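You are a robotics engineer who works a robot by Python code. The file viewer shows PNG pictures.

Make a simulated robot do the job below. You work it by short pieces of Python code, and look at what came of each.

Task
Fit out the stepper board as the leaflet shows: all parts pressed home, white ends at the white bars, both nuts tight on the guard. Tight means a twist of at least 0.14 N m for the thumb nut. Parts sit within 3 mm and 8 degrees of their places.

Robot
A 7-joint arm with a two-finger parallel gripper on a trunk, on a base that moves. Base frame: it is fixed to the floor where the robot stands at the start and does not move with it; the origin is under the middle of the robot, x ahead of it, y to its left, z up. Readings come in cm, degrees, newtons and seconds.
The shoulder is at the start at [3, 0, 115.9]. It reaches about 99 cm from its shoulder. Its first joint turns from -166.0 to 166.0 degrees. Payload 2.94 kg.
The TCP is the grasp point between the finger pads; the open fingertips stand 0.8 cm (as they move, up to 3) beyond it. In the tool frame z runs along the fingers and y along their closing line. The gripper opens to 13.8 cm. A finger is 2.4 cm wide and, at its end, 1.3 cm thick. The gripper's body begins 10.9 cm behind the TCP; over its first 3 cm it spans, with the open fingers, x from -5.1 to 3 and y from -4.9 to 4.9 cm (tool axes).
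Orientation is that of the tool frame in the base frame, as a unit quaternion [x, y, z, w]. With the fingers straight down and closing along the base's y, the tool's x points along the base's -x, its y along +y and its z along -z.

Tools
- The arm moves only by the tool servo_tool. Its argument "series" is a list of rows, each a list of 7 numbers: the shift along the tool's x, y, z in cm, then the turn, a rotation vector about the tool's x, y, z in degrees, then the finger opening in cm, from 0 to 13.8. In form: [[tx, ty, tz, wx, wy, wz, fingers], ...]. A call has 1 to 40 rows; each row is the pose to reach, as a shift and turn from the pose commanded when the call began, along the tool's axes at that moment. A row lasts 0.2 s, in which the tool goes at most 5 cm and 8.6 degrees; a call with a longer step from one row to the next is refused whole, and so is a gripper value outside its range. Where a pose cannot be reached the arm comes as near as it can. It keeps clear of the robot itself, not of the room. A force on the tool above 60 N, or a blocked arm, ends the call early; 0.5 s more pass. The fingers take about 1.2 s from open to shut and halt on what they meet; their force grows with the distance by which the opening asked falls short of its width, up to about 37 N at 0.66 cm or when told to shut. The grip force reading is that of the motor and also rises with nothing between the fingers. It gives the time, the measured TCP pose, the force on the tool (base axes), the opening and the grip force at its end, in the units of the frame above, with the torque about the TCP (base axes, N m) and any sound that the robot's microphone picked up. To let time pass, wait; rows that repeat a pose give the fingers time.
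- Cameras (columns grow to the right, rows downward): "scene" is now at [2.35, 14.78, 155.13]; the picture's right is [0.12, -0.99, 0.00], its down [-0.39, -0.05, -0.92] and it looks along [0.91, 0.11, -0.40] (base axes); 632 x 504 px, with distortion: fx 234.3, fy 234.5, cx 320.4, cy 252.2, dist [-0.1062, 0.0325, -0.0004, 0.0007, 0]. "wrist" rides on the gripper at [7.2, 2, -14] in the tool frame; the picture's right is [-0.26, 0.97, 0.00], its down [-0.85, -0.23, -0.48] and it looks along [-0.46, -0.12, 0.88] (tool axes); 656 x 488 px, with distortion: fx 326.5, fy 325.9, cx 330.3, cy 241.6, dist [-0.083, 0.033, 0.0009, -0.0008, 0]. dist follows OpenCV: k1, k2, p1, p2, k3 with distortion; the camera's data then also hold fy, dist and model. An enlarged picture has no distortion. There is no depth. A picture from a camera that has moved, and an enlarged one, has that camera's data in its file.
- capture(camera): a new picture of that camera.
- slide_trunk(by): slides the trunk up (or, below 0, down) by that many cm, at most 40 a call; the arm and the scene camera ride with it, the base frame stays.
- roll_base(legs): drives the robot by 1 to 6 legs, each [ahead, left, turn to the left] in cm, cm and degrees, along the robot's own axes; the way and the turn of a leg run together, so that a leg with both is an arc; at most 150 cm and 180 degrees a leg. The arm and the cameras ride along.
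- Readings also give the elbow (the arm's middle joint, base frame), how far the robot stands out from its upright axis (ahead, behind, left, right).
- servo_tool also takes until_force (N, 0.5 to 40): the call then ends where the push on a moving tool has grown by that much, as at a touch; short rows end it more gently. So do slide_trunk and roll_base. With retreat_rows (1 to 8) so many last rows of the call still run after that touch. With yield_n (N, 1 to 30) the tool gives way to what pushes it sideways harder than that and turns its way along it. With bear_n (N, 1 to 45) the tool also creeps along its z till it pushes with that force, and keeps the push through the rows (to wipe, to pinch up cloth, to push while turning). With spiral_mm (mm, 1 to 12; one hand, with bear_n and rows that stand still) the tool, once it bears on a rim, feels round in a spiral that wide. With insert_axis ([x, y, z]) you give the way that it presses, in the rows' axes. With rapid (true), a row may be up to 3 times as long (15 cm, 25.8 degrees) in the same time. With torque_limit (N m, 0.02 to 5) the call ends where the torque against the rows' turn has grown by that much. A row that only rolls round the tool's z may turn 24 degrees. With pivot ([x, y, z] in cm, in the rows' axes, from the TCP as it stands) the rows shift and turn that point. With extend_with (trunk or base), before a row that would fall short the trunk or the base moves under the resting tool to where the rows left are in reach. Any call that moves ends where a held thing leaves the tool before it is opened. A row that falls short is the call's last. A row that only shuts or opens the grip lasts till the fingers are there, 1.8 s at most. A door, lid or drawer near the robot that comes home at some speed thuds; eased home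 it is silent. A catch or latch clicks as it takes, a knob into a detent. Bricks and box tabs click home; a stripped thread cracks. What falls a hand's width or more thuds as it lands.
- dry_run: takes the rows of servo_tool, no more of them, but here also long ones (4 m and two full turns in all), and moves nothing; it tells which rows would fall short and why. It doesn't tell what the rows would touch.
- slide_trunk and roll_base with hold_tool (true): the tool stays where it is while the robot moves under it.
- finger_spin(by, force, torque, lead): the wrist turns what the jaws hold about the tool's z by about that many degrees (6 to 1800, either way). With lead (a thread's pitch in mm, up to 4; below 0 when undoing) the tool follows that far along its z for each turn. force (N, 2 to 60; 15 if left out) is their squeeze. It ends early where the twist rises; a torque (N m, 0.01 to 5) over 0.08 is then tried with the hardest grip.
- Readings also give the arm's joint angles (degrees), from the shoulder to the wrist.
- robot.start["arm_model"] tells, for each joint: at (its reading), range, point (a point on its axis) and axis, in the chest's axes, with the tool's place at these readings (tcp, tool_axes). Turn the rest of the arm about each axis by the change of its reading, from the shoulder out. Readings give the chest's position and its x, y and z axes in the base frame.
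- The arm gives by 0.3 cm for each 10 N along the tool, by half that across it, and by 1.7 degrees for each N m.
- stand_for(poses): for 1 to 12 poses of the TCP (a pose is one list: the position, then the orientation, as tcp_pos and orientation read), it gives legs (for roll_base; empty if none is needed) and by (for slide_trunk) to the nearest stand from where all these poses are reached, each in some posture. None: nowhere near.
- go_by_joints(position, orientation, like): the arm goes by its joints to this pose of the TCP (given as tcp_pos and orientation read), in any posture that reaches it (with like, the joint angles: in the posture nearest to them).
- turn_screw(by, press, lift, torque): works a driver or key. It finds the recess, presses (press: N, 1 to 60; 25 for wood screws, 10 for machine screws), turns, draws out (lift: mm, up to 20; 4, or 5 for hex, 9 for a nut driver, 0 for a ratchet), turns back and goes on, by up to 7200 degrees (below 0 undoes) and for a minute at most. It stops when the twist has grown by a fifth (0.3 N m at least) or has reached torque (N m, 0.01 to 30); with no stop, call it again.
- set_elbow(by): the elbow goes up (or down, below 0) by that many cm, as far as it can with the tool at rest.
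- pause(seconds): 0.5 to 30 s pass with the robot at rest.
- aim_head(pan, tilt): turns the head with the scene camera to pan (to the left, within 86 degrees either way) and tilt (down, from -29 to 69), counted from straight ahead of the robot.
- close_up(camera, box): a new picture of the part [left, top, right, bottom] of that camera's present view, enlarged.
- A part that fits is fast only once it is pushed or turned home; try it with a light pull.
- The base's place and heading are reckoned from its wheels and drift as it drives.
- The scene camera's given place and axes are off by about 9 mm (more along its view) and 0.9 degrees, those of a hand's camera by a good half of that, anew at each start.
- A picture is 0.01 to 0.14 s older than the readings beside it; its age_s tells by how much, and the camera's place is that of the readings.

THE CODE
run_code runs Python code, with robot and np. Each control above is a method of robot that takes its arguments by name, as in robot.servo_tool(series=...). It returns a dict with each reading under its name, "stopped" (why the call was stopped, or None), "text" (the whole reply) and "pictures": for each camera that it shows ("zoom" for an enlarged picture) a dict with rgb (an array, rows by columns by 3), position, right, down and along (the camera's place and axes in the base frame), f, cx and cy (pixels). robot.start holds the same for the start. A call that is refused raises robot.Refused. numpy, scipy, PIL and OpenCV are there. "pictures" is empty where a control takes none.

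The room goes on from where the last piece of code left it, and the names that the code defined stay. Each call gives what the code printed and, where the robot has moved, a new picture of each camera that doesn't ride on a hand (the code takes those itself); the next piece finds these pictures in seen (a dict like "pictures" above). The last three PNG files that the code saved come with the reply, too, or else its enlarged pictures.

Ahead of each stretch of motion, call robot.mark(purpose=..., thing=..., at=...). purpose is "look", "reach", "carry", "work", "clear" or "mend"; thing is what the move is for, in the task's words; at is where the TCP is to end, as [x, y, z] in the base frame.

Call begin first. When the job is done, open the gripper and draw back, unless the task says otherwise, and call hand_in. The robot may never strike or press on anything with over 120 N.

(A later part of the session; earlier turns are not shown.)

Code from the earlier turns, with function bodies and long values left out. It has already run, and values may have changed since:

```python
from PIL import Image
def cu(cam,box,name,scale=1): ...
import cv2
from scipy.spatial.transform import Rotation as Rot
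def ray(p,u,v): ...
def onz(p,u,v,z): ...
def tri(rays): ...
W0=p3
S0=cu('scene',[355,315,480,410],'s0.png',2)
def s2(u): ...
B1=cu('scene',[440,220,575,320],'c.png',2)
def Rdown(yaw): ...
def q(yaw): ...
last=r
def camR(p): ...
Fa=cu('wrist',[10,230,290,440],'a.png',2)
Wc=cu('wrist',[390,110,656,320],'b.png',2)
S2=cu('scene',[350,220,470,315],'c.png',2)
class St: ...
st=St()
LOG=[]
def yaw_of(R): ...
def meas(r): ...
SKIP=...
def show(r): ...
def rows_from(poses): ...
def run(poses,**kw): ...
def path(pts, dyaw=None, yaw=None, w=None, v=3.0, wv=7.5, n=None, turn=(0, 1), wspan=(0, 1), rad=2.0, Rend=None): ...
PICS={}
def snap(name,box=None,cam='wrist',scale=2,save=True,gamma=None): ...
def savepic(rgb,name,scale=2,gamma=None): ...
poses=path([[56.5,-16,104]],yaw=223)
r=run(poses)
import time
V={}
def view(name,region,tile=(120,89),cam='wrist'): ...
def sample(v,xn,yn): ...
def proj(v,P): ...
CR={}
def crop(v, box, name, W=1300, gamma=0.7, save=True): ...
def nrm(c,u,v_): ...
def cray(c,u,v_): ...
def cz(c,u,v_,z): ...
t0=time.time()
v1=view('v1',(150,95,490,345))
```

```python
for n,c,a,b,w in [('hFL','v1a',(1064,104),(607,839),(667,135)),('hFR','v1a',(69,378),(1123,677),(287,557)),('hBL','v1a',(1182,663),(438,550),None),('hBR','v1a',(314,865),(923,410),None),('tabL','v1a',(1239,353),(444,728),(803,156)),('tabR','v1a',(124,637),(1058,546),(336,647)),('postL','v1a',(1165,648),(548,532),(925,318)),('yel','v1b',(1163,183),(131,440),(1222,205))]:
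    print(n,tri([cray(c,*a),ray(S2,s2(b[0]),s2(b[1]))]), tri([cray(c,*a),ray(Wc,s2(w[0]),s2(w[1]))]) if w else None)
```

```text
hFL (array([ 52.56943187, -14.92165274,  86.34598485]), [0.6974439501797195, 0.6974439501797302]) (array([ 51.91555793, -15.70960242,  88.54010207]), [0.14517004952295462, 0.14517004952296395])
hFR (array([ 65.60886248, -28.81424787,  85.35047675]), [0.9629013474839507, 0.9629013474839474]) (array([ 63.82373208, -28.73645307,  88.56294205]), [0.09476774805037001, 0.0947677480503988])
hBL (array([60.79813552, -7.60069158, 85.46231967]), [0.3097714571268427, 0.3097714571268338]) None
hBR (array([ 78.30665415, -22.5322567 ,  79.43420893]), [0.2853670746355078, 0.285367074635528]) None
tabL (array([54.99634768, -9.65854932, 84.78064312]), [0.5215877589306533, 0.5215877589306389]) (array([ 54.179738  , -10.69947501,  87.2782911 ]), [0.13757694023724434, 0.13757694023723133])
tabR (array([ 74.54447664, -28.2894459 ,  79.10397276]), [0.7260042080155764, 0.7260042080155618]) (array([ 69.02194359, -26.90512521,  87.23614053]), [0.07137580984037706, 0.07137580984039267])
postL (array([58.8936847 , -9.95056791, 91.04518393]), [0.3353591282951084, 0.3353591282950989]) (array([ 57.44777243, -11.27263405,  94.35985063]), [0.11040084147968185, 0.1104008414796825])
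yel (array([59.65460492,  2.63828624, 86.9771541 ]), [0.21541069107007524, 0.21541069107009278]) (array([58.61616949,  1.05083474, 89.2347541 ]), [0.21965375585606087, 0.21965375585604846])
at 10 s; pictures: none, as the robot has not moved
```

```python
from scipy.optimize import least_squares
def zn(p,u,v,half=True):
    if half: u,v=s2(u),s2(v)
    return np.array([(u-p['cx'])/p['f'],(v-p['cy'])/p['f']])
ob={}
ob['S0']=(S0,'s',1,dict(hFL=(768,769),hFR=(1028,497),hBL=(493,546),hBR=(761,323),tabL=(579,713),postL=(598,485),postR=(856,268),hole=(1168,433),gL=(66,422),gR=(351,232),mFL=(217,674),mBL=(101,564),mFR=(814,197),mBR=(698,128)))
ob['B1']=(B1,'s',1,dict(hFL=(634,772),hFR=(1091,709),hBL=(465,519),hBR=(890,468),tabL=(466,662),postL=(622,512),postR=(1063,458),mFL=(135,501),mBL=(72,387),mFR=(1038,393),mBR=(943,287)))
ob['S2']=(S2,'s',0,dict(hFL=(607,839),hFR=(1123,677),hBL=(438,550),hBR=(923,410),tabL=(444,728),tabR=(1058,546),postL=(548,531),postR=(1047,387),mFL=(73,580),mBL=(10,444),mFR=(1110,289),mBR=(1016,175)))
ob['W0']=(W0,'w',1,dict(hFL=(616,203),hFR=(342,508),hBL=(823,324),hBR=(536,603),tabL=(749,204),postL=(806,388),postR=(506,674),hole=(191,603),mFR=(442,739)))
ob['Wc']=(Wc,'w',0,dict(hFL=(667,135),hFR=(287,557),tabL=(803,156),tabR=(336,647),postL=(925,318),postR=(502,717),hole=(83,702),mFL=(1186,66),mBL=(1286,159),mFR=(339,877),mBR=(429,931)))
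OB={k:(np.array(p['position']),camR(p),c,b,{n:zn(p,*uv) for n,uv in d.items()}) for k,(p,c,b,d) in ob.items()}
OB['v1']=(v1['o0'],v1['R0'],'w',0,{**{n:nrm('v1a',*uv) for n,uv in dict(hFL=(1064,104),hFR=(69,378),hBL=(1182,663),hBR=(314,865),tabL=(1239,353),tabR=(124,637),postL=(1165,648)).items()},'mBL':nrm('v1b',1253,194),'gL':nrm('v1b',1194,373),'gR':nrm('v1b',579,494)})
names=sorted({n for o in OB.values() for n in o[4]})
def res(x,ret=False):
    P=dict(zip(names,x[15:15+3*len(names)].reshape(-1,3)));e=x[15+3*len(names):].reshape(-1,6)
    out=[x[0:3]/0.35,x[3:6]/np.radians(0.35),x[6:9]/0.7,x[9:12]/np.radians(0.6),x[12:14]/0.3,x[14:15]/np.radians(0.3),(e[:,:3]/0.06).ravel(),(e[:,3:]/np.radians(0.08)).ravel()]
    for i,(k,(o,R,c,b,d)) in enumerate(OB.items()):
        m=x[0:6] if c=='w' else x[6:12]
        o2=o+R@m[:3]+e[i,:3];R2=Rot.from_rotvec(e[i,3:]).as_matrix()@R@Rot.from_rotvec(m[3:]).as_matrix()
        if b: Rb=Rot.from_rotvec([0,0,x[14]]).as_matrix();o2=Rb@o2+[x[12],x[13],0];R2=Rb@R2
        for n,uv in d.items():
            cc=(P[n]-o2)@R2;out.append((cc[:2]/cc[2]-uv)/0.0006)
    for g in (['hFL','hFR','hBL','hBR'],['tabL','tabR'],['postL','postR'],['mFL','mBL','mFR','mBR']):
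        z=np.array([P[n][2] for n in g]);out.append((z-z.mean())/0.02)
    if ret: return P
    return np.concatenate(out)
x0=np.r_[np.zeros(15),np.tile([65,-15,86.],len(names)),np.zeros(6*len(OB))]
s=least_squares(res,x0)
print(s.cost,len(s.fun),s.x[:3].round(2),np.degrees(s.x[3:6]).round(2),s.x[6:9].round(2),np.degrees(s.x[9:12]).round(2),s.x[12:14].round(2),np.degrees(s.x[14]))
C=np.sqrt(np.diag(np.linalg.inv(s.jac.T@s.jac)))
for i,(n,p) in enumerate(res(s.x,True).items()): print(n,p.round(2),C[15+3*i:18+3*i].round(2))
```

```text
28.996842347856468 197 [ 0.22 -0.17  0.49] [-0.12 -0.28  0.12] [ 0.19  0.67 -1.26] [0.38 0.63 0.19] [ 0.21 -0.14] 0.07079173328656246
gL [63.64  6.3  87.58] [0.29 0.22 0.33]
gR [75.07 -6.29 87.62] [0.34 0.22 0.35]
hBL [59.75 -8.67 87.75] [0.26 0.18 0.33]
hBR [ 71.7  -21.85  87.76] [0.31 0.21 0.34]
hFL [ 52.15 -15.58  87.75] [0.23 0.17 0.33]
hFR [ 64.11 -28.76  87.76] [0.27 0.2  0.33]
hole [ 69.76 -36.9   85.76] [0.3  0.23 0.35]
mBL [58.96  5.2  85.99] [0.27 0.21 0.34]
mBR [ 85.53 -24.03  85.97] [0.37 0.25 0.34]
mFL [54.92  1.49 85.97] [0.25 0.19 0.34]
mFR [ 81.4  -27.67  85.98] [0.35 0.24 0.34]
postL [ 57.87 -10.93  93.19] [0.25 0.18 0.32]
postR [ 69.25 -23.56  93.2 ] [0.29 0.21 0.32]
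tabL [ 54.48 -10.51  86.38] [0.24 0.17 0.34]
tabR [ 69.39 -26.94  86.37] [0.3  0.21 0.34]
at 10 s; pictures: none, as the robot has not moved
```

```python
MW=s.x[:6].copy();MS=s.x[6:12].copy()
def corr(v):
    m=MW if v['cam']=='wrist' else MS
    v['o']=v['o0']+v['R0']@m[:3];v['R']=v['R0']@Rot.from_rotvec(m[3:]).as_matrix()
corr(v1)
y=cz('v1b',1163,183,88.3);print(y)
r=run(path([[y[0],y[1],94.5]],yaw=222.2,w=3.0))
v2=view('v2',(180,130,480,390));corr(v2)
savepic(v2['full']['rgb'],'a')
crop(v2,(240,150,420,290),'v2a')
snap('s4',cam='scene',box=[335,190,445,280])
```

```text
[59.05076812  1.31775669 88.3       ]
t 12.0 p [59.03  1.37 94.69] yaw 222.31 z [ 0.003 -0.001 -1.   ] err [-0.02  0.05  0.19] F [0.8, 0.3, -0.1] T [0.02, -0.05, 0.0] w 2.99 ff 0.1 stop None
   j [-23.8, 26.2, 5.2, 114.2, -3.7, 39.6, -11.0] el [37.7, -10.93, 146.35] ch [17.28, -19.31, 115.89] ["joints allow a turn about the tool's z of: [240.0, -210.0]"]
at 12 s; pictures: scene, a.png, v2a.png, s4.png
```

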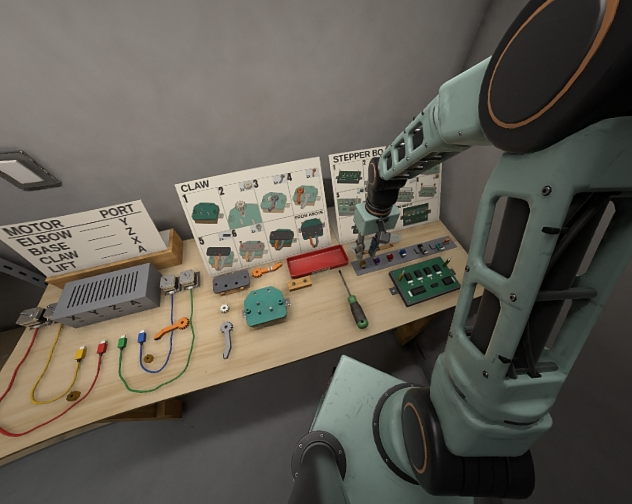

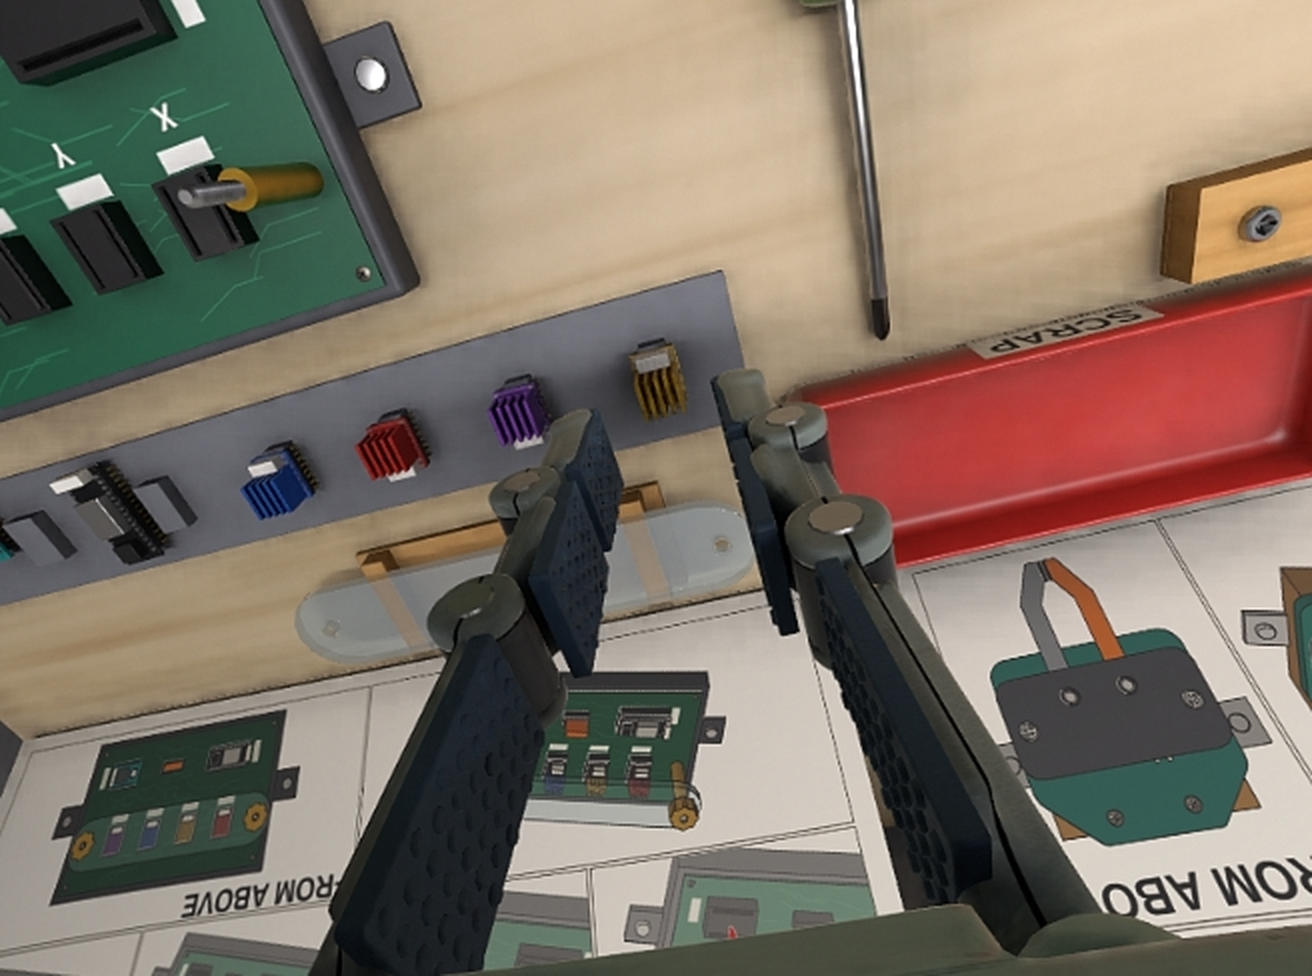

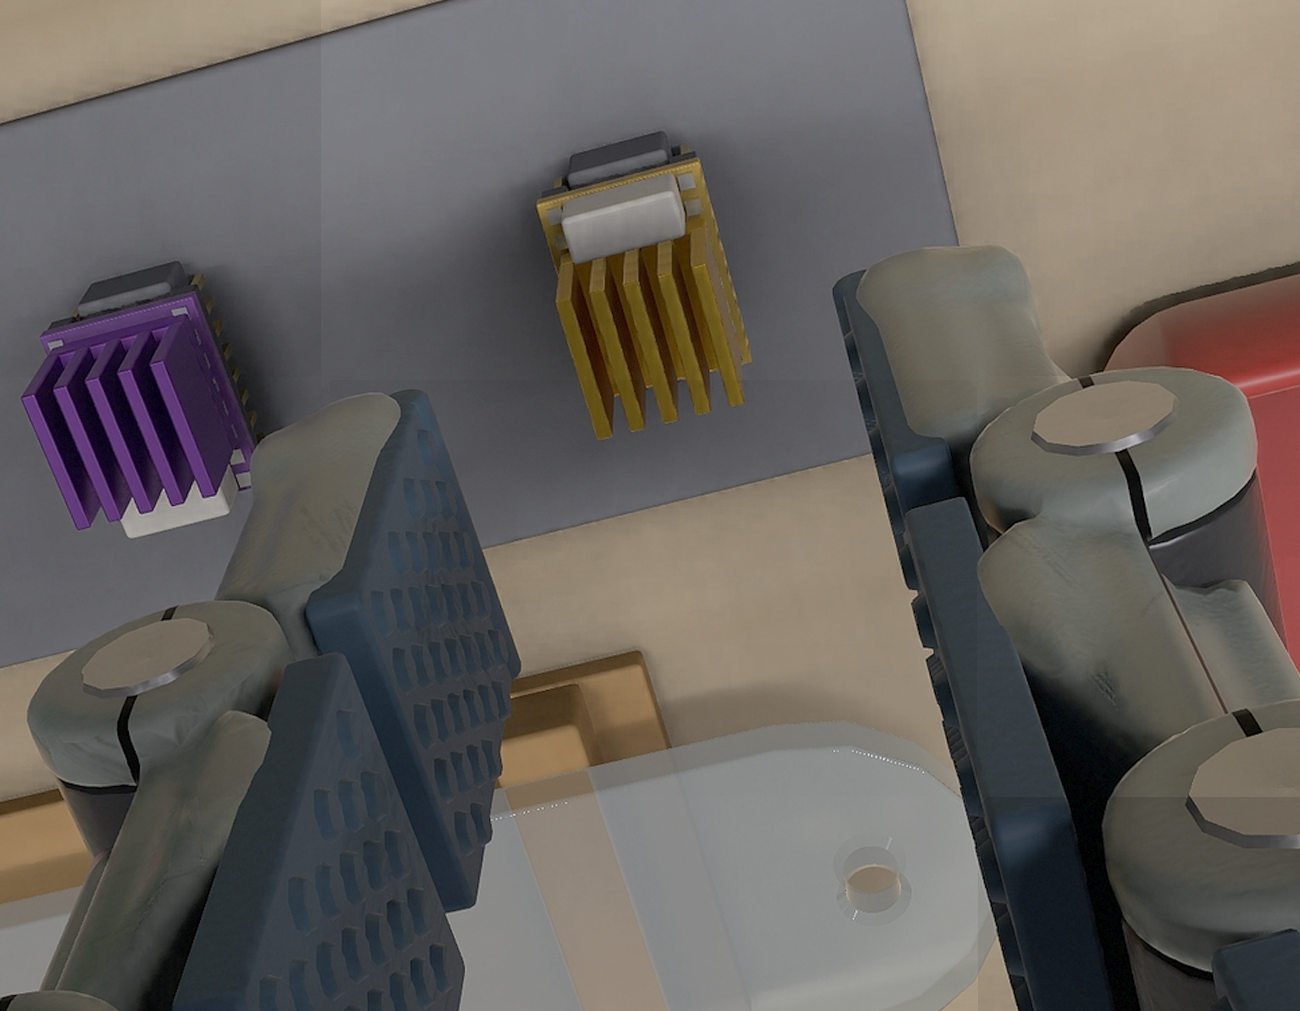

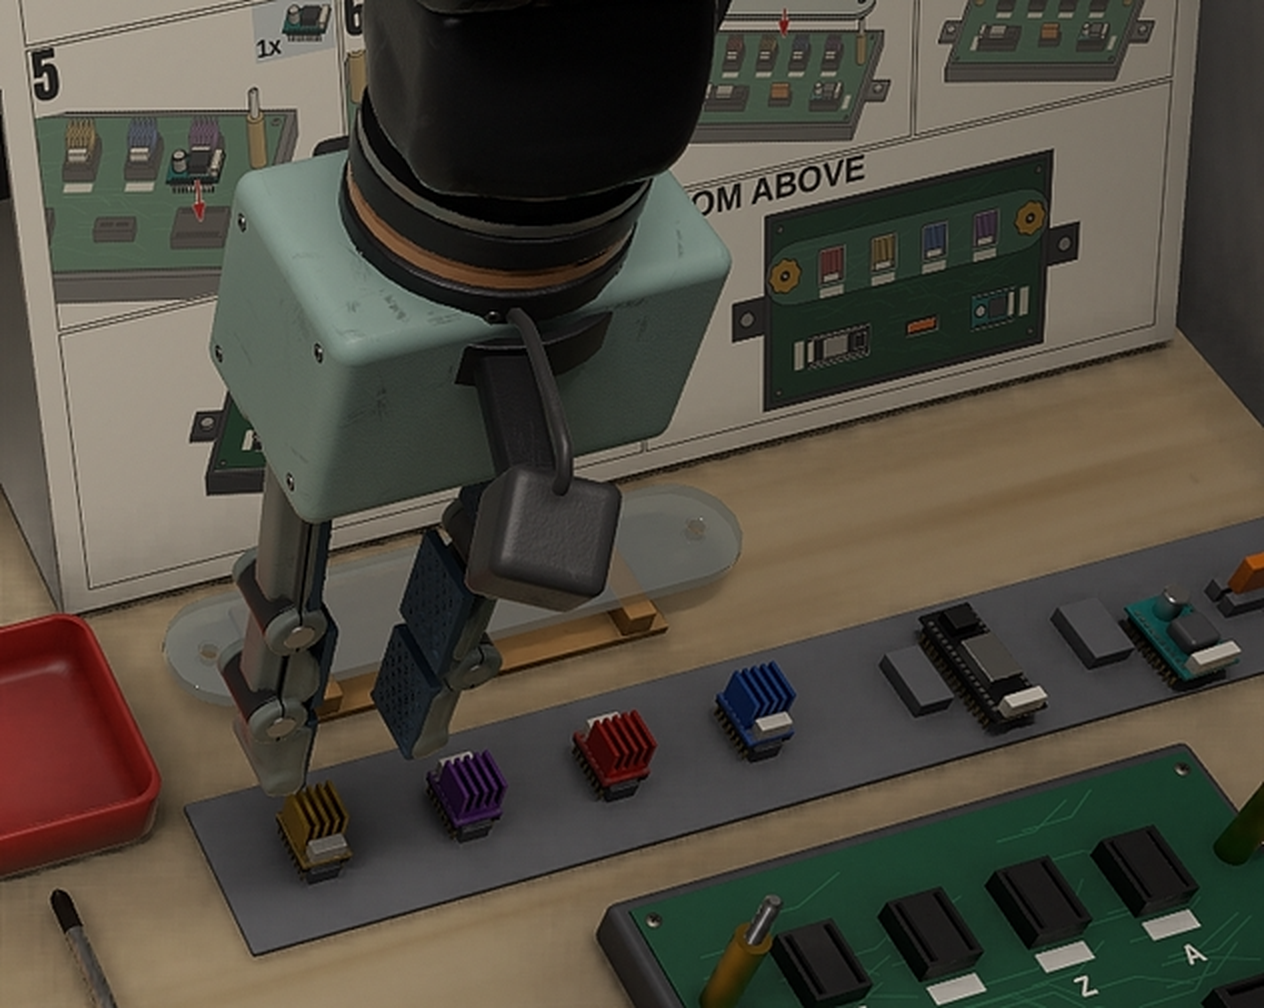

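```python
view('v2',(0,0,225,170));view('v2',(0,160,225,340))
crop(v2,(-35,-20,225,180),'v2b');crop(v2,(-20,170,290,345),'v2c');crop(v1,(395,228,490,280),'v1d')
sv4=view('sv4',(335,190,470,310),tile=(105,84),cam='scene')
```

```text
at 12 s; pictures: v2b.png, v2c.png, v1d.png
```

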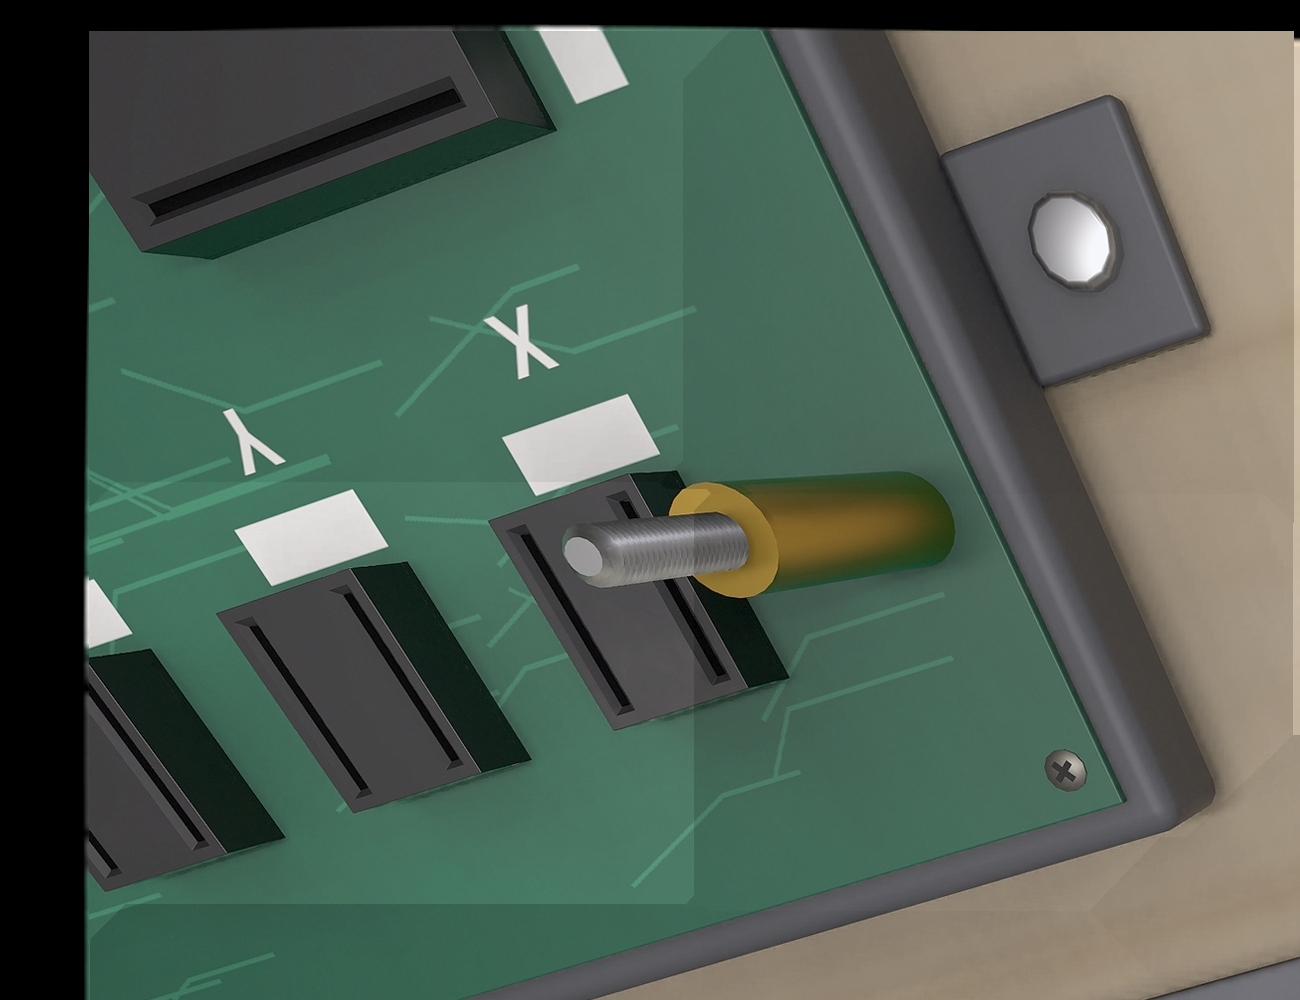

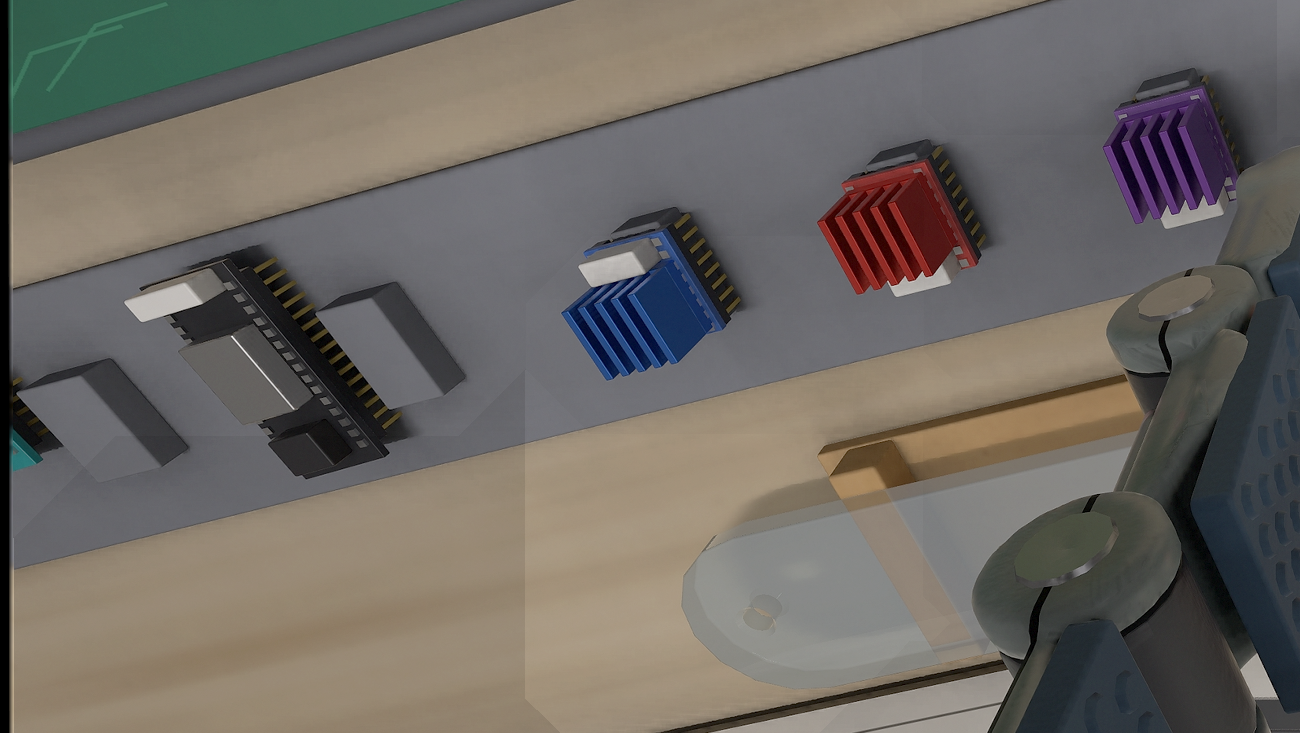

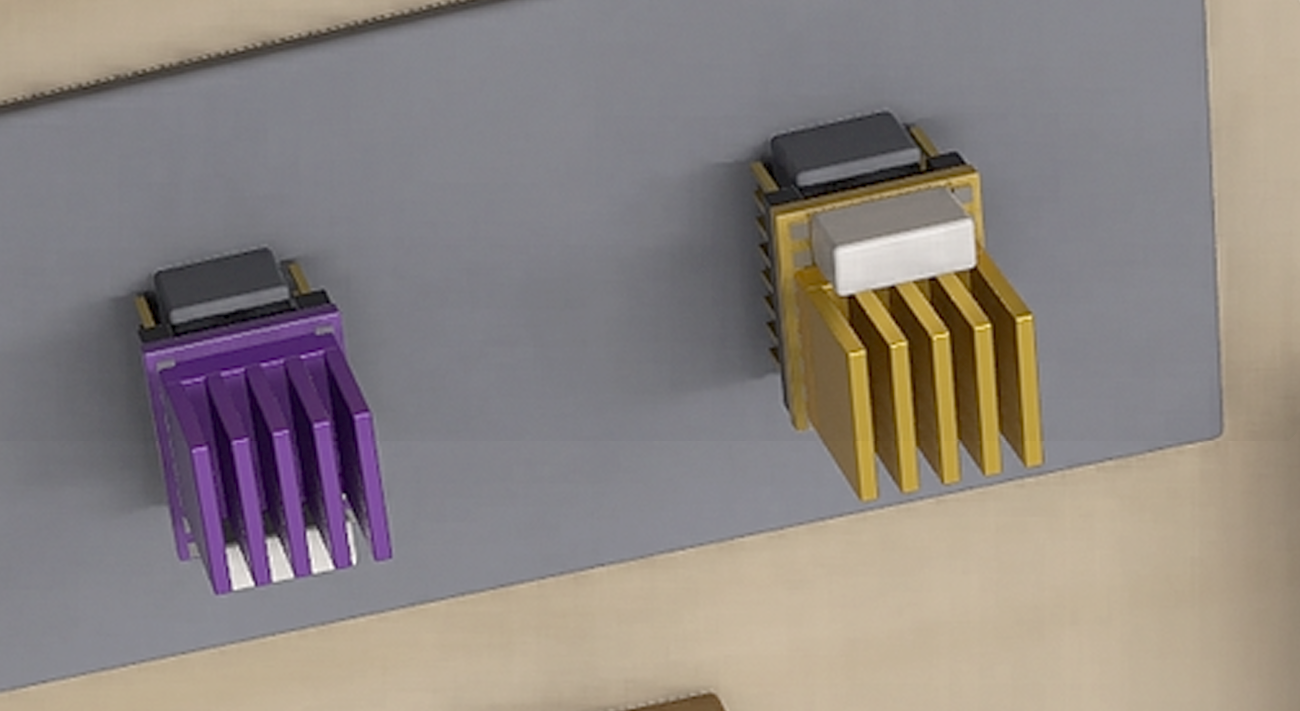

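```python
def add(c,**d):
    v=CR[c]['v'];k=v['name']
    if k not in OB: OB[k]=(v['o0'],v['R0'],'w' if v['cam']=='wrist' else 's',0,{})
    for n,uv in d.items(): OB[k][4][n]=nrm(c,*uv)
def quad(c,pre,FR=None,FL=None,BL=None,BR=None):
    add(c,**{pre+k:uv for k,uv in dict(FR=FR,FL=FL,BL=BL,BR=BR).items() if uv is not None})
quad('v1a','bX',(892,478),(979,457),(986,487),(899,508));quad('v1a','bY',(703,526),(787,505),(796,535),(712,555))
quad('v1a','bZ',(520,571),(602,551),(612,581),(530,601));quad('v1a','bA',(343,616),(423,596),(434,625),(355,645))
quad('v1a','bK',(980,204),(1017,195),(1040,300),(1004,309))
quad('v2b','bX',(502,438),(628,394),(660,453),(536,496));quad('v2b','bY',(235,530),(353,489),(388,546),(272,586))
quad('v2b','bZ',BL=(132,633));quad('v2b','bK',BL=(629,84),BR=(576,104))
quad('v1a','sY',BL=(836,671),BR=(746,693));quad('v2b','sY',(217,614),(352,568),(481,772),(356,813))
quad('v1a','sX',BR=(931,649),BL=(1024,628));quad('v2b','sX',(489,521),(632,473),(749,687),(615,730))
quad('v1a','sZ',FR=(524,627),BR=(566,737),BL=(655,715));quad('v2b','sZ',BR=(106,891),BL=(227,852))
quad('v1a','sA',FR=(343,674),BR=(390,778),BL=(478,757))
quad('v1a','sK',FR=(711,277),FL=(961,212),BR=(748,396),BL=(989,334));quad('v2b','sK',BR=(142,251),BL=(498,118))
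quad('v1a','sT',(142,427),(305,384),(357,503),(199,545));quad('v1a','sF',(449,383),(575,351),(594,404),(470,436))
add('v2b',hBL=(1064,771),postL=(582,556),tabL=(1072,240))
quad('v1d','yh',(847,351),(1033,314),(1043,463),(861,501));quad('v2a','yh',(556,304),(704,264),(745,404),(597,439))
quad('v1d','yp',FR=(773,213),FL=(979,172),BR=(795,429));quad('v2a','yp',FR=(537,206),FL=(699,162),BL=(751,361))
quad('v1d','ph',(191,447),(369,411),(392,557),(216,595));quad('v2a','ph',(23,398),(163,361),(216,494),(78,529))
quad('v2c','rh',(818,224),(895,203),(935,273),(858,294));quad('v2c','uh',(561,313),(635,292),(680,361),(608,380))
add('v1d',mBL=(1223,436))
for o in OB.values(): o[4].pop('gL',None);o[4].pop('gR',None)
import re
GROUPS=['^h[FB]','^tab','^post','^m[FB]','^b[XYZAKT]','^s[XYZAKTF]','^[ypru]h','^[ypru]p']
PT={}
from scipy.sparse import lil_matrix
def BA(verbose=True):
    global MW,MS,PT,BO,BR_
    names=sorted({n for o in OB.values() for n in o[4]});ix={n:i for i,n in enumerate(names)}
    G=[[ix[n] for n in names if re.match(g,n)] for g in GROUPS]
    obs=[(np.array([ix[n] for n in o[4]]),np.array(list(o[4].values()))) for o in OB.values()]
    def cams(x):
        e=x[15+3*len(names):].reshape(-1,6);out=[]
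        for i,(k,(o,R,c,b,d)) in enumerate(OB.items()):
            m=x[0:6] if c=='w' else x[6:12]
            o2=o+R@m[:3]+e[i,:3];R2=Rot.from_rotvec(e[i,3:]).as_matrix()@R@Rot.from_rotvec(m[3:]).as_matrix()
            if b: Rb=Rot.from_rotvec([0,0,x[14]]).as_matrix();o2=Rb@o2+[x[12],x[13],0];R2=Rb@R2
            out.append((o2,R2))
        return out
    def res(x):
        P=x[15:15+3*len(names)].reshape(-1,3);e=x[15+3*len(names):].reshape(-1,6)
        out=[x[0:3]/0.35,x[3:6]/np.radians(0.35),x[6:9]/0.7,x[9:12]/np.radians(0.6),x[12:14]/0.3,x[14:15]/np.radians(0.3),(e[:,:3]/0.06).ravel(),(e[:,3:]/np.radians(0.1)).ravel()]
        for (o2,R2),(I,uv) in zip(cams(x),obs):
            cc=(P[I]-o2)@R2;out.append(((cc[:,:2]/cc[:,2:]-uv)/0.0006).ravel())
        for g in G:
            if g: z=P[g,2];out.append((z-z.mean())/0.01)
        return np.concatenate(out)
    x0=np.r_[MW,MS,0,0,0,np.concatenate([PT.get(n,[62,-10,88.]) for n in names]),np.zeros(6*len(OB))]
    s=least_squares(res,x0);s=least_squares(res,s.x,loss='soft_l1',f_scale=2.0,max_nfev=15)
    MW=s.x[:6].copy();MS=s.x[6:12].copy();PT=dict(zip(names,s.x[15:15+3*len(names)].reshape(-1,3)))
    for k,(o,R) in zip(OB,cams(s.x)):
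        if k in V: V[k]['o'],V[k]['R']=o,R
        for n,uv in OB[k][4].items():
            cc=(PT[n]-o)@R;e=np.linalg.norm(cc[:2]/cc[2]-uv)/0.0006
            if e>3.5 and verbose: print('  outlier',k,n,round(e,1))
    print('cost',round(s.cost,1),len(s.fun)-len(x0),'MW',MW[:3].round(2),np.degrees(MW[3:]).round(2),'MS',MS[:3].round(2),np.degrees(MS[3:]).round(2))
    e=s.x[15+3*len(names):].reshape(-1,6)
    if verbose:
        for k,ee in zip(OB,e):
            if k in V: print('  ',k,ee[:3].round(2),np.degrees(ee[3:]).round(2))
    BO=np.mean([PT[n] for n in ('hFL','hFR','hBL','hBR')],0);BO[2]=PT['bYFL'][2]
    a=PT['hFR']+PT['hBR']-PT['hFL']-PT['hBL'];ang=np.arctan2(a[1],a[0]);BR_=Rot.from_rotvec([0,0,ang]).as_matrix()
    print('board',BO.round(2),np.degrees(ang).round(2))
def toB(p): return (np.asarray(p)-BO)@BR_
def frB(p): return BO+np.asarray(p,float)@BR_.T
def rect(pre):
    Q={k:toB(PT[pre+k]) for k in ('FR','FL','BL','BR') if pre+k in PT}
    print(pre,{k:v[:2].round(2).tolist() for k,v in Q.items()},'c',np.mean(list(Q.values()),0).round(3))
np.set_printoptions(suppress=True,linewidth=160)
t0=time.time();BA();print(time.time()-t0)
for pre in 'h m bX bY bZ bA bK sX sY sZ sA sK sF sT yh yp ph rh uh'.split(): rect(pre)
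for n in ('postL','postR','hole'): print(n,toB(PT[n]).round(2))
crop(sv4,(350,235,392,272),'sv4a',W=1100);crop(v2,(205,175,460,330),'v2d')
```

```text
cost 37.1 163 MW [ 0.15 -0.02  0.64] [-0.06 -0.31  0.05] MS [ 0.2   0.62 -1.32] [0.38 0.57 0.21]
   v1 [ 0.    0.01 -0.11] [-0.01  0.06 -0.11]
   v2 [ 0.01 -0.01  0.06] [-0.06 -0.04  0.05]
board [ 62.16 -18.74  87.37] -47.81
0.7954902648925781
h {'FR': [8.96, -5.15], 'FL': [-8.93, -5.17], 'BL': [-8.95, 5.17], 'BR': [8.93, 5.15]} c [ 0.   -0.    0.06]
m {'FR': [19.8, 8.46], 'FL': [-19.78, 8.42], 'BL': [-19.82, 13.93], 'BR': [19.87, 13.98]} c [ 0.021 11.195 -1.724]
bX {'FR': [-4.55, 0.26], 'FL': [-6.17, 0.26], 'BL': [-6.17, 0.85], 'BR': [-4.54, 0.86]} c [-5.354  0.555 -0.002]
bY {'FR': [-0.97, 0.26], 'FL': [-2.57, 0.25], 'BL': [-2.56, 0.86], 'BR': [-0.96, 0.86]} c [-1.764  0.558 -0.002]
bZ {'FR': [2.6, 0.25], 'FL': [1.0, 0.26], 'BL': [1.01, 0.86], 'BR': [2.64, 0.86]} c [ 1.812  0.561 -0.002]
bA {'FR': [6.16, 0.27], 'FL': [4.54, 0.27], 'BL': [4.57, 0.87], 'BR': [6.18, 0.88]} c [ 5.364  0.569 -0.002]
bK {'FR': [-7.24, -3.97], 'FL': [-7.87, -3.96], 'BL': [-7.85, -2.17], 'BR': [-7.22, -2.17]} c [-7.544 -3.067 -0.002]
sX {'FR': [-4.47, 1.07], 'FL': [-6.28, 1.07], 'BL': [-6.26, 3.34], 'BR': [-4.49, 3.34]} c [-5.375  2.205  0.834]
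sY {'FR': [-0.89, 1.07], 'FL': [-2.69, 1.07], 'BL': [-2.67, 3.34], 'BR': [-0.91, 3.35]} c [-1.79   2.21   0.834]
sZ {'FR': [2.64, 1.04], 'BL': [0.9, 3.34], 'BR': [2.68, 3.35]} c [2.072 2.578 0.836]
sA {'FR': [6.25, 1.09], 'BL': [4.46, 3.35], 'BR': [6.27, 3.35]} c [5.656 2.595 0.835]
sK {'FR': [-2.64, -4.11], 'FL': [-6.92, -4.07], 'BL': [-6.88, -2.03], 'BR': [-2.63, -2.03]} c [-4.77  -3.059  0.836]
sF {'FR': [2.25, -3.54], 'FL': [-0.03, -3.51], 'BL': [-0.03, -2.57], 'BR': [2.25, -2.58]} c [ 1.114 -3.049  0.835]
sT {'FR': [7.71, -4.16], 'FL': [4.65, -4.14], 'BL': [4.65, -1.94], 'BR': [7.72, -1.92]} c [ 6.182 -3.04   0.835]
yh {'FR': [-16.2, 10.76], 'FL': [-17.57, 10.75], 'BL': [-17.59, 12.13], 'BR': [-16.2, 12.12]} c [-16.89   11.439   0.63 ]
yp {'FR': [-16.11, 10.23], 'FL': [-17.68, 10.23], 'BL': [-17.66, 12.25], 'BR': [-16.11, 12.26]} c [-16.889  11.242  -0.686]
ph {'FR': [-11.24, 10.36], 'FL': [-12.61, 10.36], 'BL': [-12.61, 11.73], 'BR': [-11.23, 11.73]} c [-11.923  11.046   0.63 ]
rh {'FR': [-6.25, 10.4], 'FL': [-7.63, 10.39], 'BL': [-7.69, 11.72], 'BR': [-6.27, 11.75]} c [-6.957 11.064  0.63 ]
uh {'FR': [-1.26, 10.78], 'FL': [-2.68, 10.75], 'BL': [-2.7, 12.14], 'BR': [-1.29, 12.16]} c [-1.985 11.455  0.63 ]
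postL [-8.54  2.21  5.56]
postR [8.53 2.17 5.56]
hole [18.82 -6.45 -1.94]
at 12 s; pictures: sv4a.png, v2d.png
```

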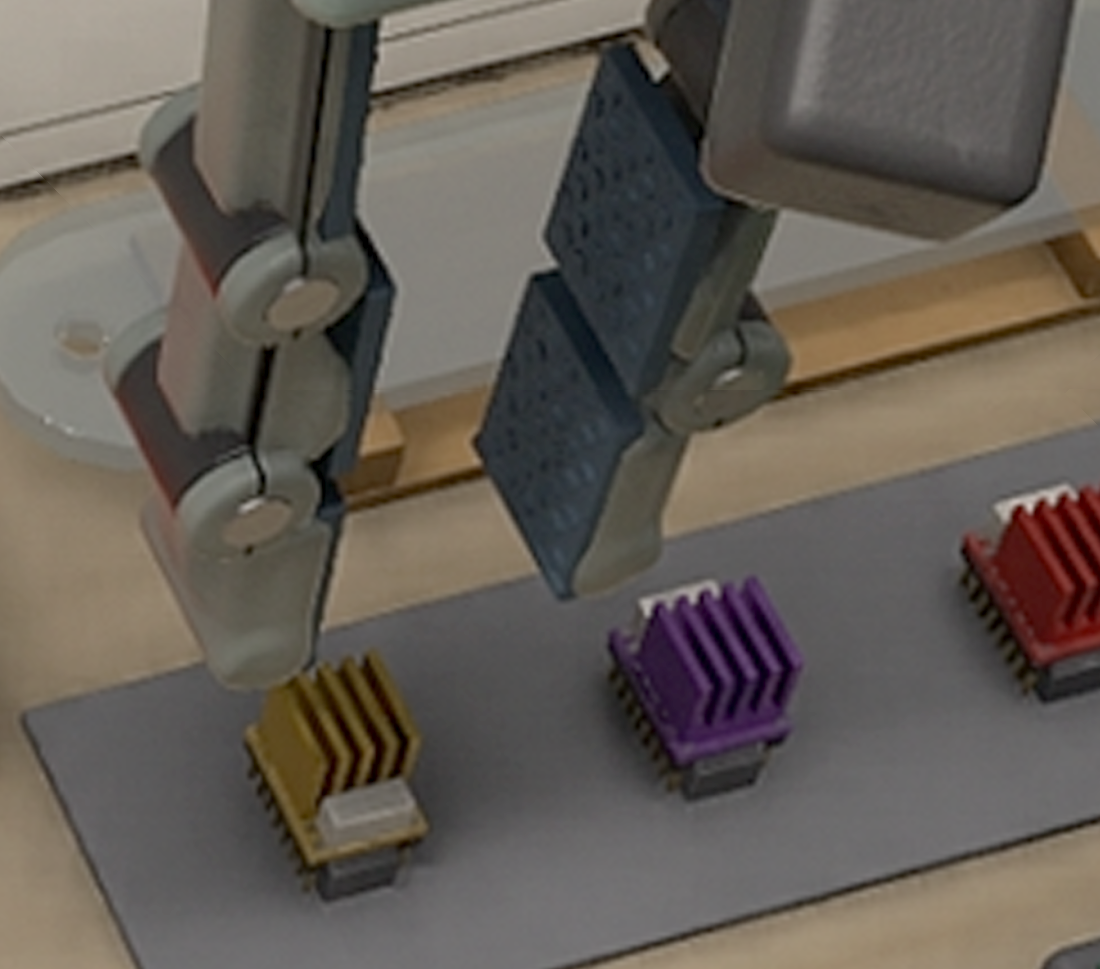

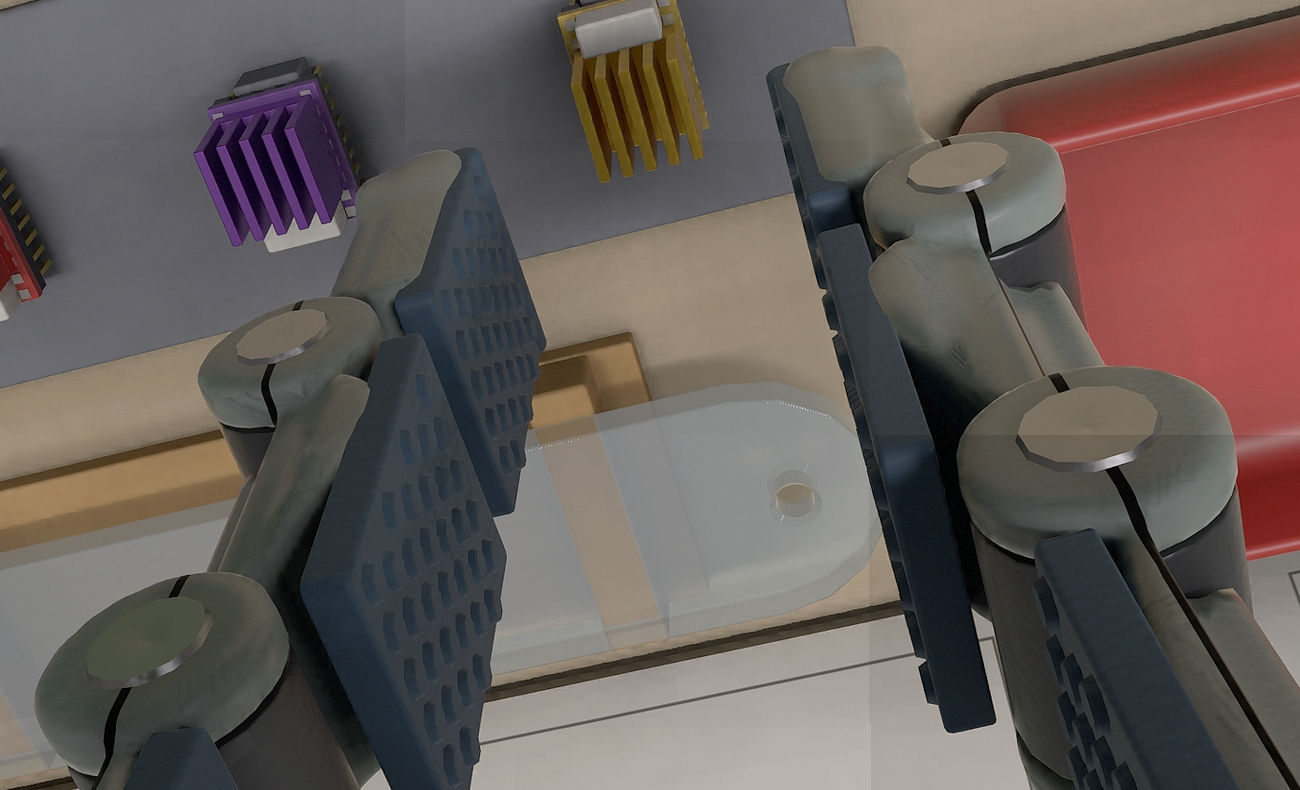

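```python
import inspect
src_scale=True
def BA(verbose=True):
    global MW,MS,PT,BO,BR_
    names=sorted({n for o in OB.values() for n in o[4]});ix={n:i for i,n in enumerate(names)}
    G=[[ix[n] for n in names if re.match(g,n)] for g in GROUPS]
    obs=[(np.array([ix[n] for n in o[4]]),np.array(list(o[4].values()))) for o in OB.values()]
    def cams(x):
        e=x[15+3*len(names):].reshape(-1,6);out=[]
        for i,(k,(o,R,c,b,d)) in enumerate(OB.items()):
            m=x[0:6] if c=='w' else x[6:12]
            o2=o+R@m[:3]+e[i,:3];R2=Rot.from_rotvec(e[i,3:]).as_matrix()@R@Rot.from_rotvec(m[3:]).as_matrix()
            if b: Rb=Rot.from_rotvec([0,0,x[14]]).as_matrix();o2=Rb@o2+[x[12],x[13],0];R2=Rb@R2
            out.append((o2,R2))
        return out
    def res(x):
        P=x[15:15+3*len(names)].reshape(-1,3);e=x[15+3*len(names):].reshape(-1,6)
        out=[x[0:3]/0.4,x[3:6]/np.radians(0.35),x[6:9]/0.7,x[9:12]/np.radians(0.6),x[12:14]/0.3,x[14:15]/np.radians(0.3),(e[:,:3]/0.07).ravel(),(e[:,3:]/np.radians(0.1)).ravel()]
        for (o2,R2),(I,uv) in zip(cams(x),obs):
            cc=(P[I]-o2)@R2;out.append(((cc[:,:2]/cc[:,2:]-uv)/0.0006).ravel())
        for g in G:
            if g: z=P[g,2];out.append((z-z.mean())/0.01)
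        out.append([(np.linalg.norm(P[ix['hFR']]+P[ix['hBR']]-P[ix['hFL']]-P[ix['hBL']])/2-18)/0.01])
        return np.concatenate(out)
    x0=np.r_[MW,MS,0,0,0,np.concatenate([PT.get(n,[62,-10,88.]) for n in names]),np.zeros(6*len(OB))]
    s=least_squares(res,x0);s=least_squares(res,s.x,loss='soft_l1',f_scale=2.0,max_nfev=15)
    MW=s.x[:6].copy();MS=s.x[6:12].copy();PT=dict(zip(names,s.x[15:15+3*len(names)].reshape(-1,3)))
    for k,(o,R) in zip(OB,cams(s.x)):
        if k in V: V[k]['o'],V[k]['R']=o,R
        for n,uv in OB[k][4].items():
            cc=(PT[n]-o)@R;e=np.linalg.norm(cc[:2]/cc[2]-uv)/0.0006
            if e>3.5 and verbose: print('  outlier',k,n,round(e,1))
    print('cost',round(s.cost,1),len(s.fun)-len(x0),'MW',MW[:3].round(2),np.degrees(MW[3:]).round(2),'MS',MS[:3].round(2),np.degrees(MS[3:]).round(2))
    e=s.x[15+3*len(names):].reshape(-1,6)
    if verbose:
        for k,ee in zip(OB,e):
            if k in V: print('  ',k,ee[:3].round(2),np.degrees(ee[3:]).round(2))
    BO=np.mean([PT[n] for n in ('hFL','hFR','hBL','hBR')],0);BO[2]=PT['bYFL'][2]
    a=PT['hFR']+PT['hBR']-PT['hFL']-PT['hBL'];ang=np.arctan2(a[1],a[0]);BR_=Rot.from_rotvec([0,0,ang]).as_matrix()
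    print('board',BO.round(2),np.degrees(ang).round(2))
add('sv4a',mBL=(22,715))
BA()
for pre in 'sY yh yp ph'.split(): rect(pre)
# nominal camera in tool frame, from readings
pairs=[(W0['position'],camR(W0),robot.start),(Wc['position'],camR(Wc),last),(v1['o0'],v1['R0'],v1['read']),(v2['o0'],v2['R0'],v2['read'])]
ts=[];Rs=[]
for o,R,r in pairs:
    p,Rt=meas(r);ts.append(Rt.T@(o-p));Rs.append(Rt.T@R);print(ts[-1].round(2),np.degrees(Rot.from_matrix(Rs[-1]).as_rotvec()).round(2))
RC0=Rot.from_matrix(Rs).mean().as_matrix();TC0=np.array([7.24,1.95,-14.03])
RC=RC0@Rot.from_rotvec(MW[3:]).as_matrix();TC=TC0+RC0@MW[:3];print('TC',TC)
def td(n): d=RC@np.r_[n,1];return d/d[2]
oL,oR=td(zn(Fa,568,305)),td(zn(Wc,806,396));cL,cR=td(nrm('v2d',281,334)),td(nrm('v2d',957,165))
print(oL,oR,cL,cR)
k=(oL[0]+oR[0])/(cL[0]+cR[0]);Do=10.82/((oR[1]-oL[1])-k*(cR[1]-cL[1]));Dc=k*Do
print('caps',TC+Do*oL,TC+Do*oR,TC+Dc*cL,TC+Dc*cR)
a,b,c,d=td(zn(Fa,868,86)),td(zn(Fa,961,253)),td(zn(Wc,425,318)),td(zn(Wc,436,527))
e,f,g=td(nrm('v2d',478,151)),td(nrm('v2d',546,346)),td(nrm('v2d',767,74))
D=(10.82+(Dc-Do)*(g[1]-e[1]))/((c[1]-a[1])-(g[1]-e[1]))
print('tips open',[(TC+D*x).round(2) for x in (a,b,c,d)]);print('tips closed',[(TC+(D+Dc-Do)*x).round(2) for x in (e,f,g)])
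Rt=v2['R']@RC.T;pt=v2['o']-Rt@TC
print('tool',pt,Rt[:,2],yaw_of(Rt))
for n,A,B in [('capL',(281,334),(727,381)),('capR',(957,165),(255,524)),('tipL+',(478,151),(557,600)),('tipL-',(546,346),(474,441)),('midR',(1087,425),(303,305))]:
    x,e_=tri([cray('v2d',*A),cray('sv4a',*B)]);print(n,(Rt.T@(x-pt)).round(2),round(e_[0],3))
```

```text
cost 38.0 166 MW [-0.02  0.06  0.94] [-0.12 -0.27  0.07] MS [ 0.24  0.63 -1.27] [0.44 0.56 0.22]
   v1 [ 0.   -0.03 -0.13] [-0.05  0.04 -0.11]
   v2 [0.02 0.04 0.02] [-0.03 -0.04  0.07]
   sv4 [ 0. -0.  0.] [-0.01 -0.01 -0.01]
board [ 62.53 -18.81  86.96] -47.79
sY {'FR': [-0.9, 1.08], 'FL': [-2.71, 1.08], 'BL': [-2.68, 3.36], 'BR': [-0.92, 3.37]} c [-1.803  2.222  0.841]
yh {'FR': [-16.3, 10.83], 'FL': [-17.68, 10.82], 'BL': [-17.7, 12.22], 'BR': [-16.3, 12.2]} c [-16.996  11.517   0.637]
yp {'FR': [-16.21, 10.31], 'FL': [-17.79, 10.3], 'BL': [-17.78, 12.34], 'BR': [-16.21, 12.34]} c [-16.996  11.323  -0.694]
ph {'FR': [-11.31, 10.43], 'FL': [-12.68, 10.43], 'BL': [-12.69, 11.81], 'BR': [-11.3, 11.81]} c [-11.994  11.12    0.637]
[  7.41   1.78 -14.03] [-20.04 -25.87 102.67]
[  7.23   1.93 -14.05] [-19.94 -25.91 102.75]
[  7.27   1.93 -14.11] [-19.93 -25.95 102.79]
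[  7.47   1.98 -13.86] [-19.95 -25.93 102.76]
TC [  6.76097679   1.79833677 -13.23328135]
[-0.54974824 -0.98530955  1.        ] [-0.54774811  0.6357355   1.        ] [-0.4547293  -0.38001565  1.        ] [-0.45360913  0.0869373   1.        ]
caps [ 1.13267529 -8.28922482 -2.99531946] [ 1.15315247  8.30697262 -2.99531946] [ 1.13598564 -2.90244819 -0.86330397] [ 1.14984212  2.87374925 -0.86330397]
tips open [array([ 0.96, -6.95,  0.62]), array([-1.39, -6.94,  0.62]), array([1.02, 6.93, 0.62]), array([-1.33,  6.92,  0.62])]
tips closed [array([ 0.96, -1.54,  2.75]), array([-1.41, -1.53,  2.75]), array([0.99, 1.52, 2.75])]
tool [58.87580792  1.27368468 94.5430876 ] [ 0.00342084 -0.00183092 -0.99999247] 222.3545255552071
capL [ 1.66 -2.44 -2.05] 0.019
capR [ 1.21  2.86 -0.99] 0.0
tipL+ [ 1.04 -1.53  2.61] 0.035
tipL- [-1.16 -1.44  2.3 ] 0.024
midR [ 1.26  2.95 -5.06] 0.006
at 12 s; pictures: none, as the robot has not moved
```

```python
TC=np.array([6.96,1.80,-13.1]);TIP=2.95
def tp(v):
    Rt=v['R']@RC.T;return v['o']-Rt@TC,Rt
def off(v):
    p,R=tp(v);return v['cmd'][0]-p
YB=np.degrees(np.arctan2(BR_[1,0],BR_[0,0]))+270
print(YB,off(v2))
g=frB([-17.0,11.32,-0.52+TIP])+off(v2)
robot.mark(purpose="reach",thing="yellow driver",at=g.tolist())
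r=run(path([g],yaw=YB,w=2.6,v=2))
v3=view('v3',(270,165,390,254));view('v3',(0,0,225,170));corr(v3)
crop(v3,(265,150,405,260),'v3a',W=1000);crop(v3,(-20,-15,300,300),'v3b',W=1100)
snap('s5',cam='scene',box=[335,225,415,289],scale=1.5)
```

```text
222.20746113665427 [ 0.02721951 -0.08902794 -0.17663166]
t 13.3 p [59.41  1.37 89.42] yaw 222.31 z [ 0.003 -0.001 -1.   ] err [-0.11  0.07  0.21] F [0.0, -0.1, 0.6] T [-0.03, 0.04, 0.02] w 2.58 ff 0.0 stop None
   j [-24.1, 33.1, 4.6, 114.3, -4.7, 32.8, -10.5] el [40.74, -9.9, 143.97] ch [17.28, -19.3, 115.89] ["joints allow a turn about the tool's z of: [240.0, -210.0]"]
at 13 s; pictures: scene, v3a.png, v3b.png, s5.png
```

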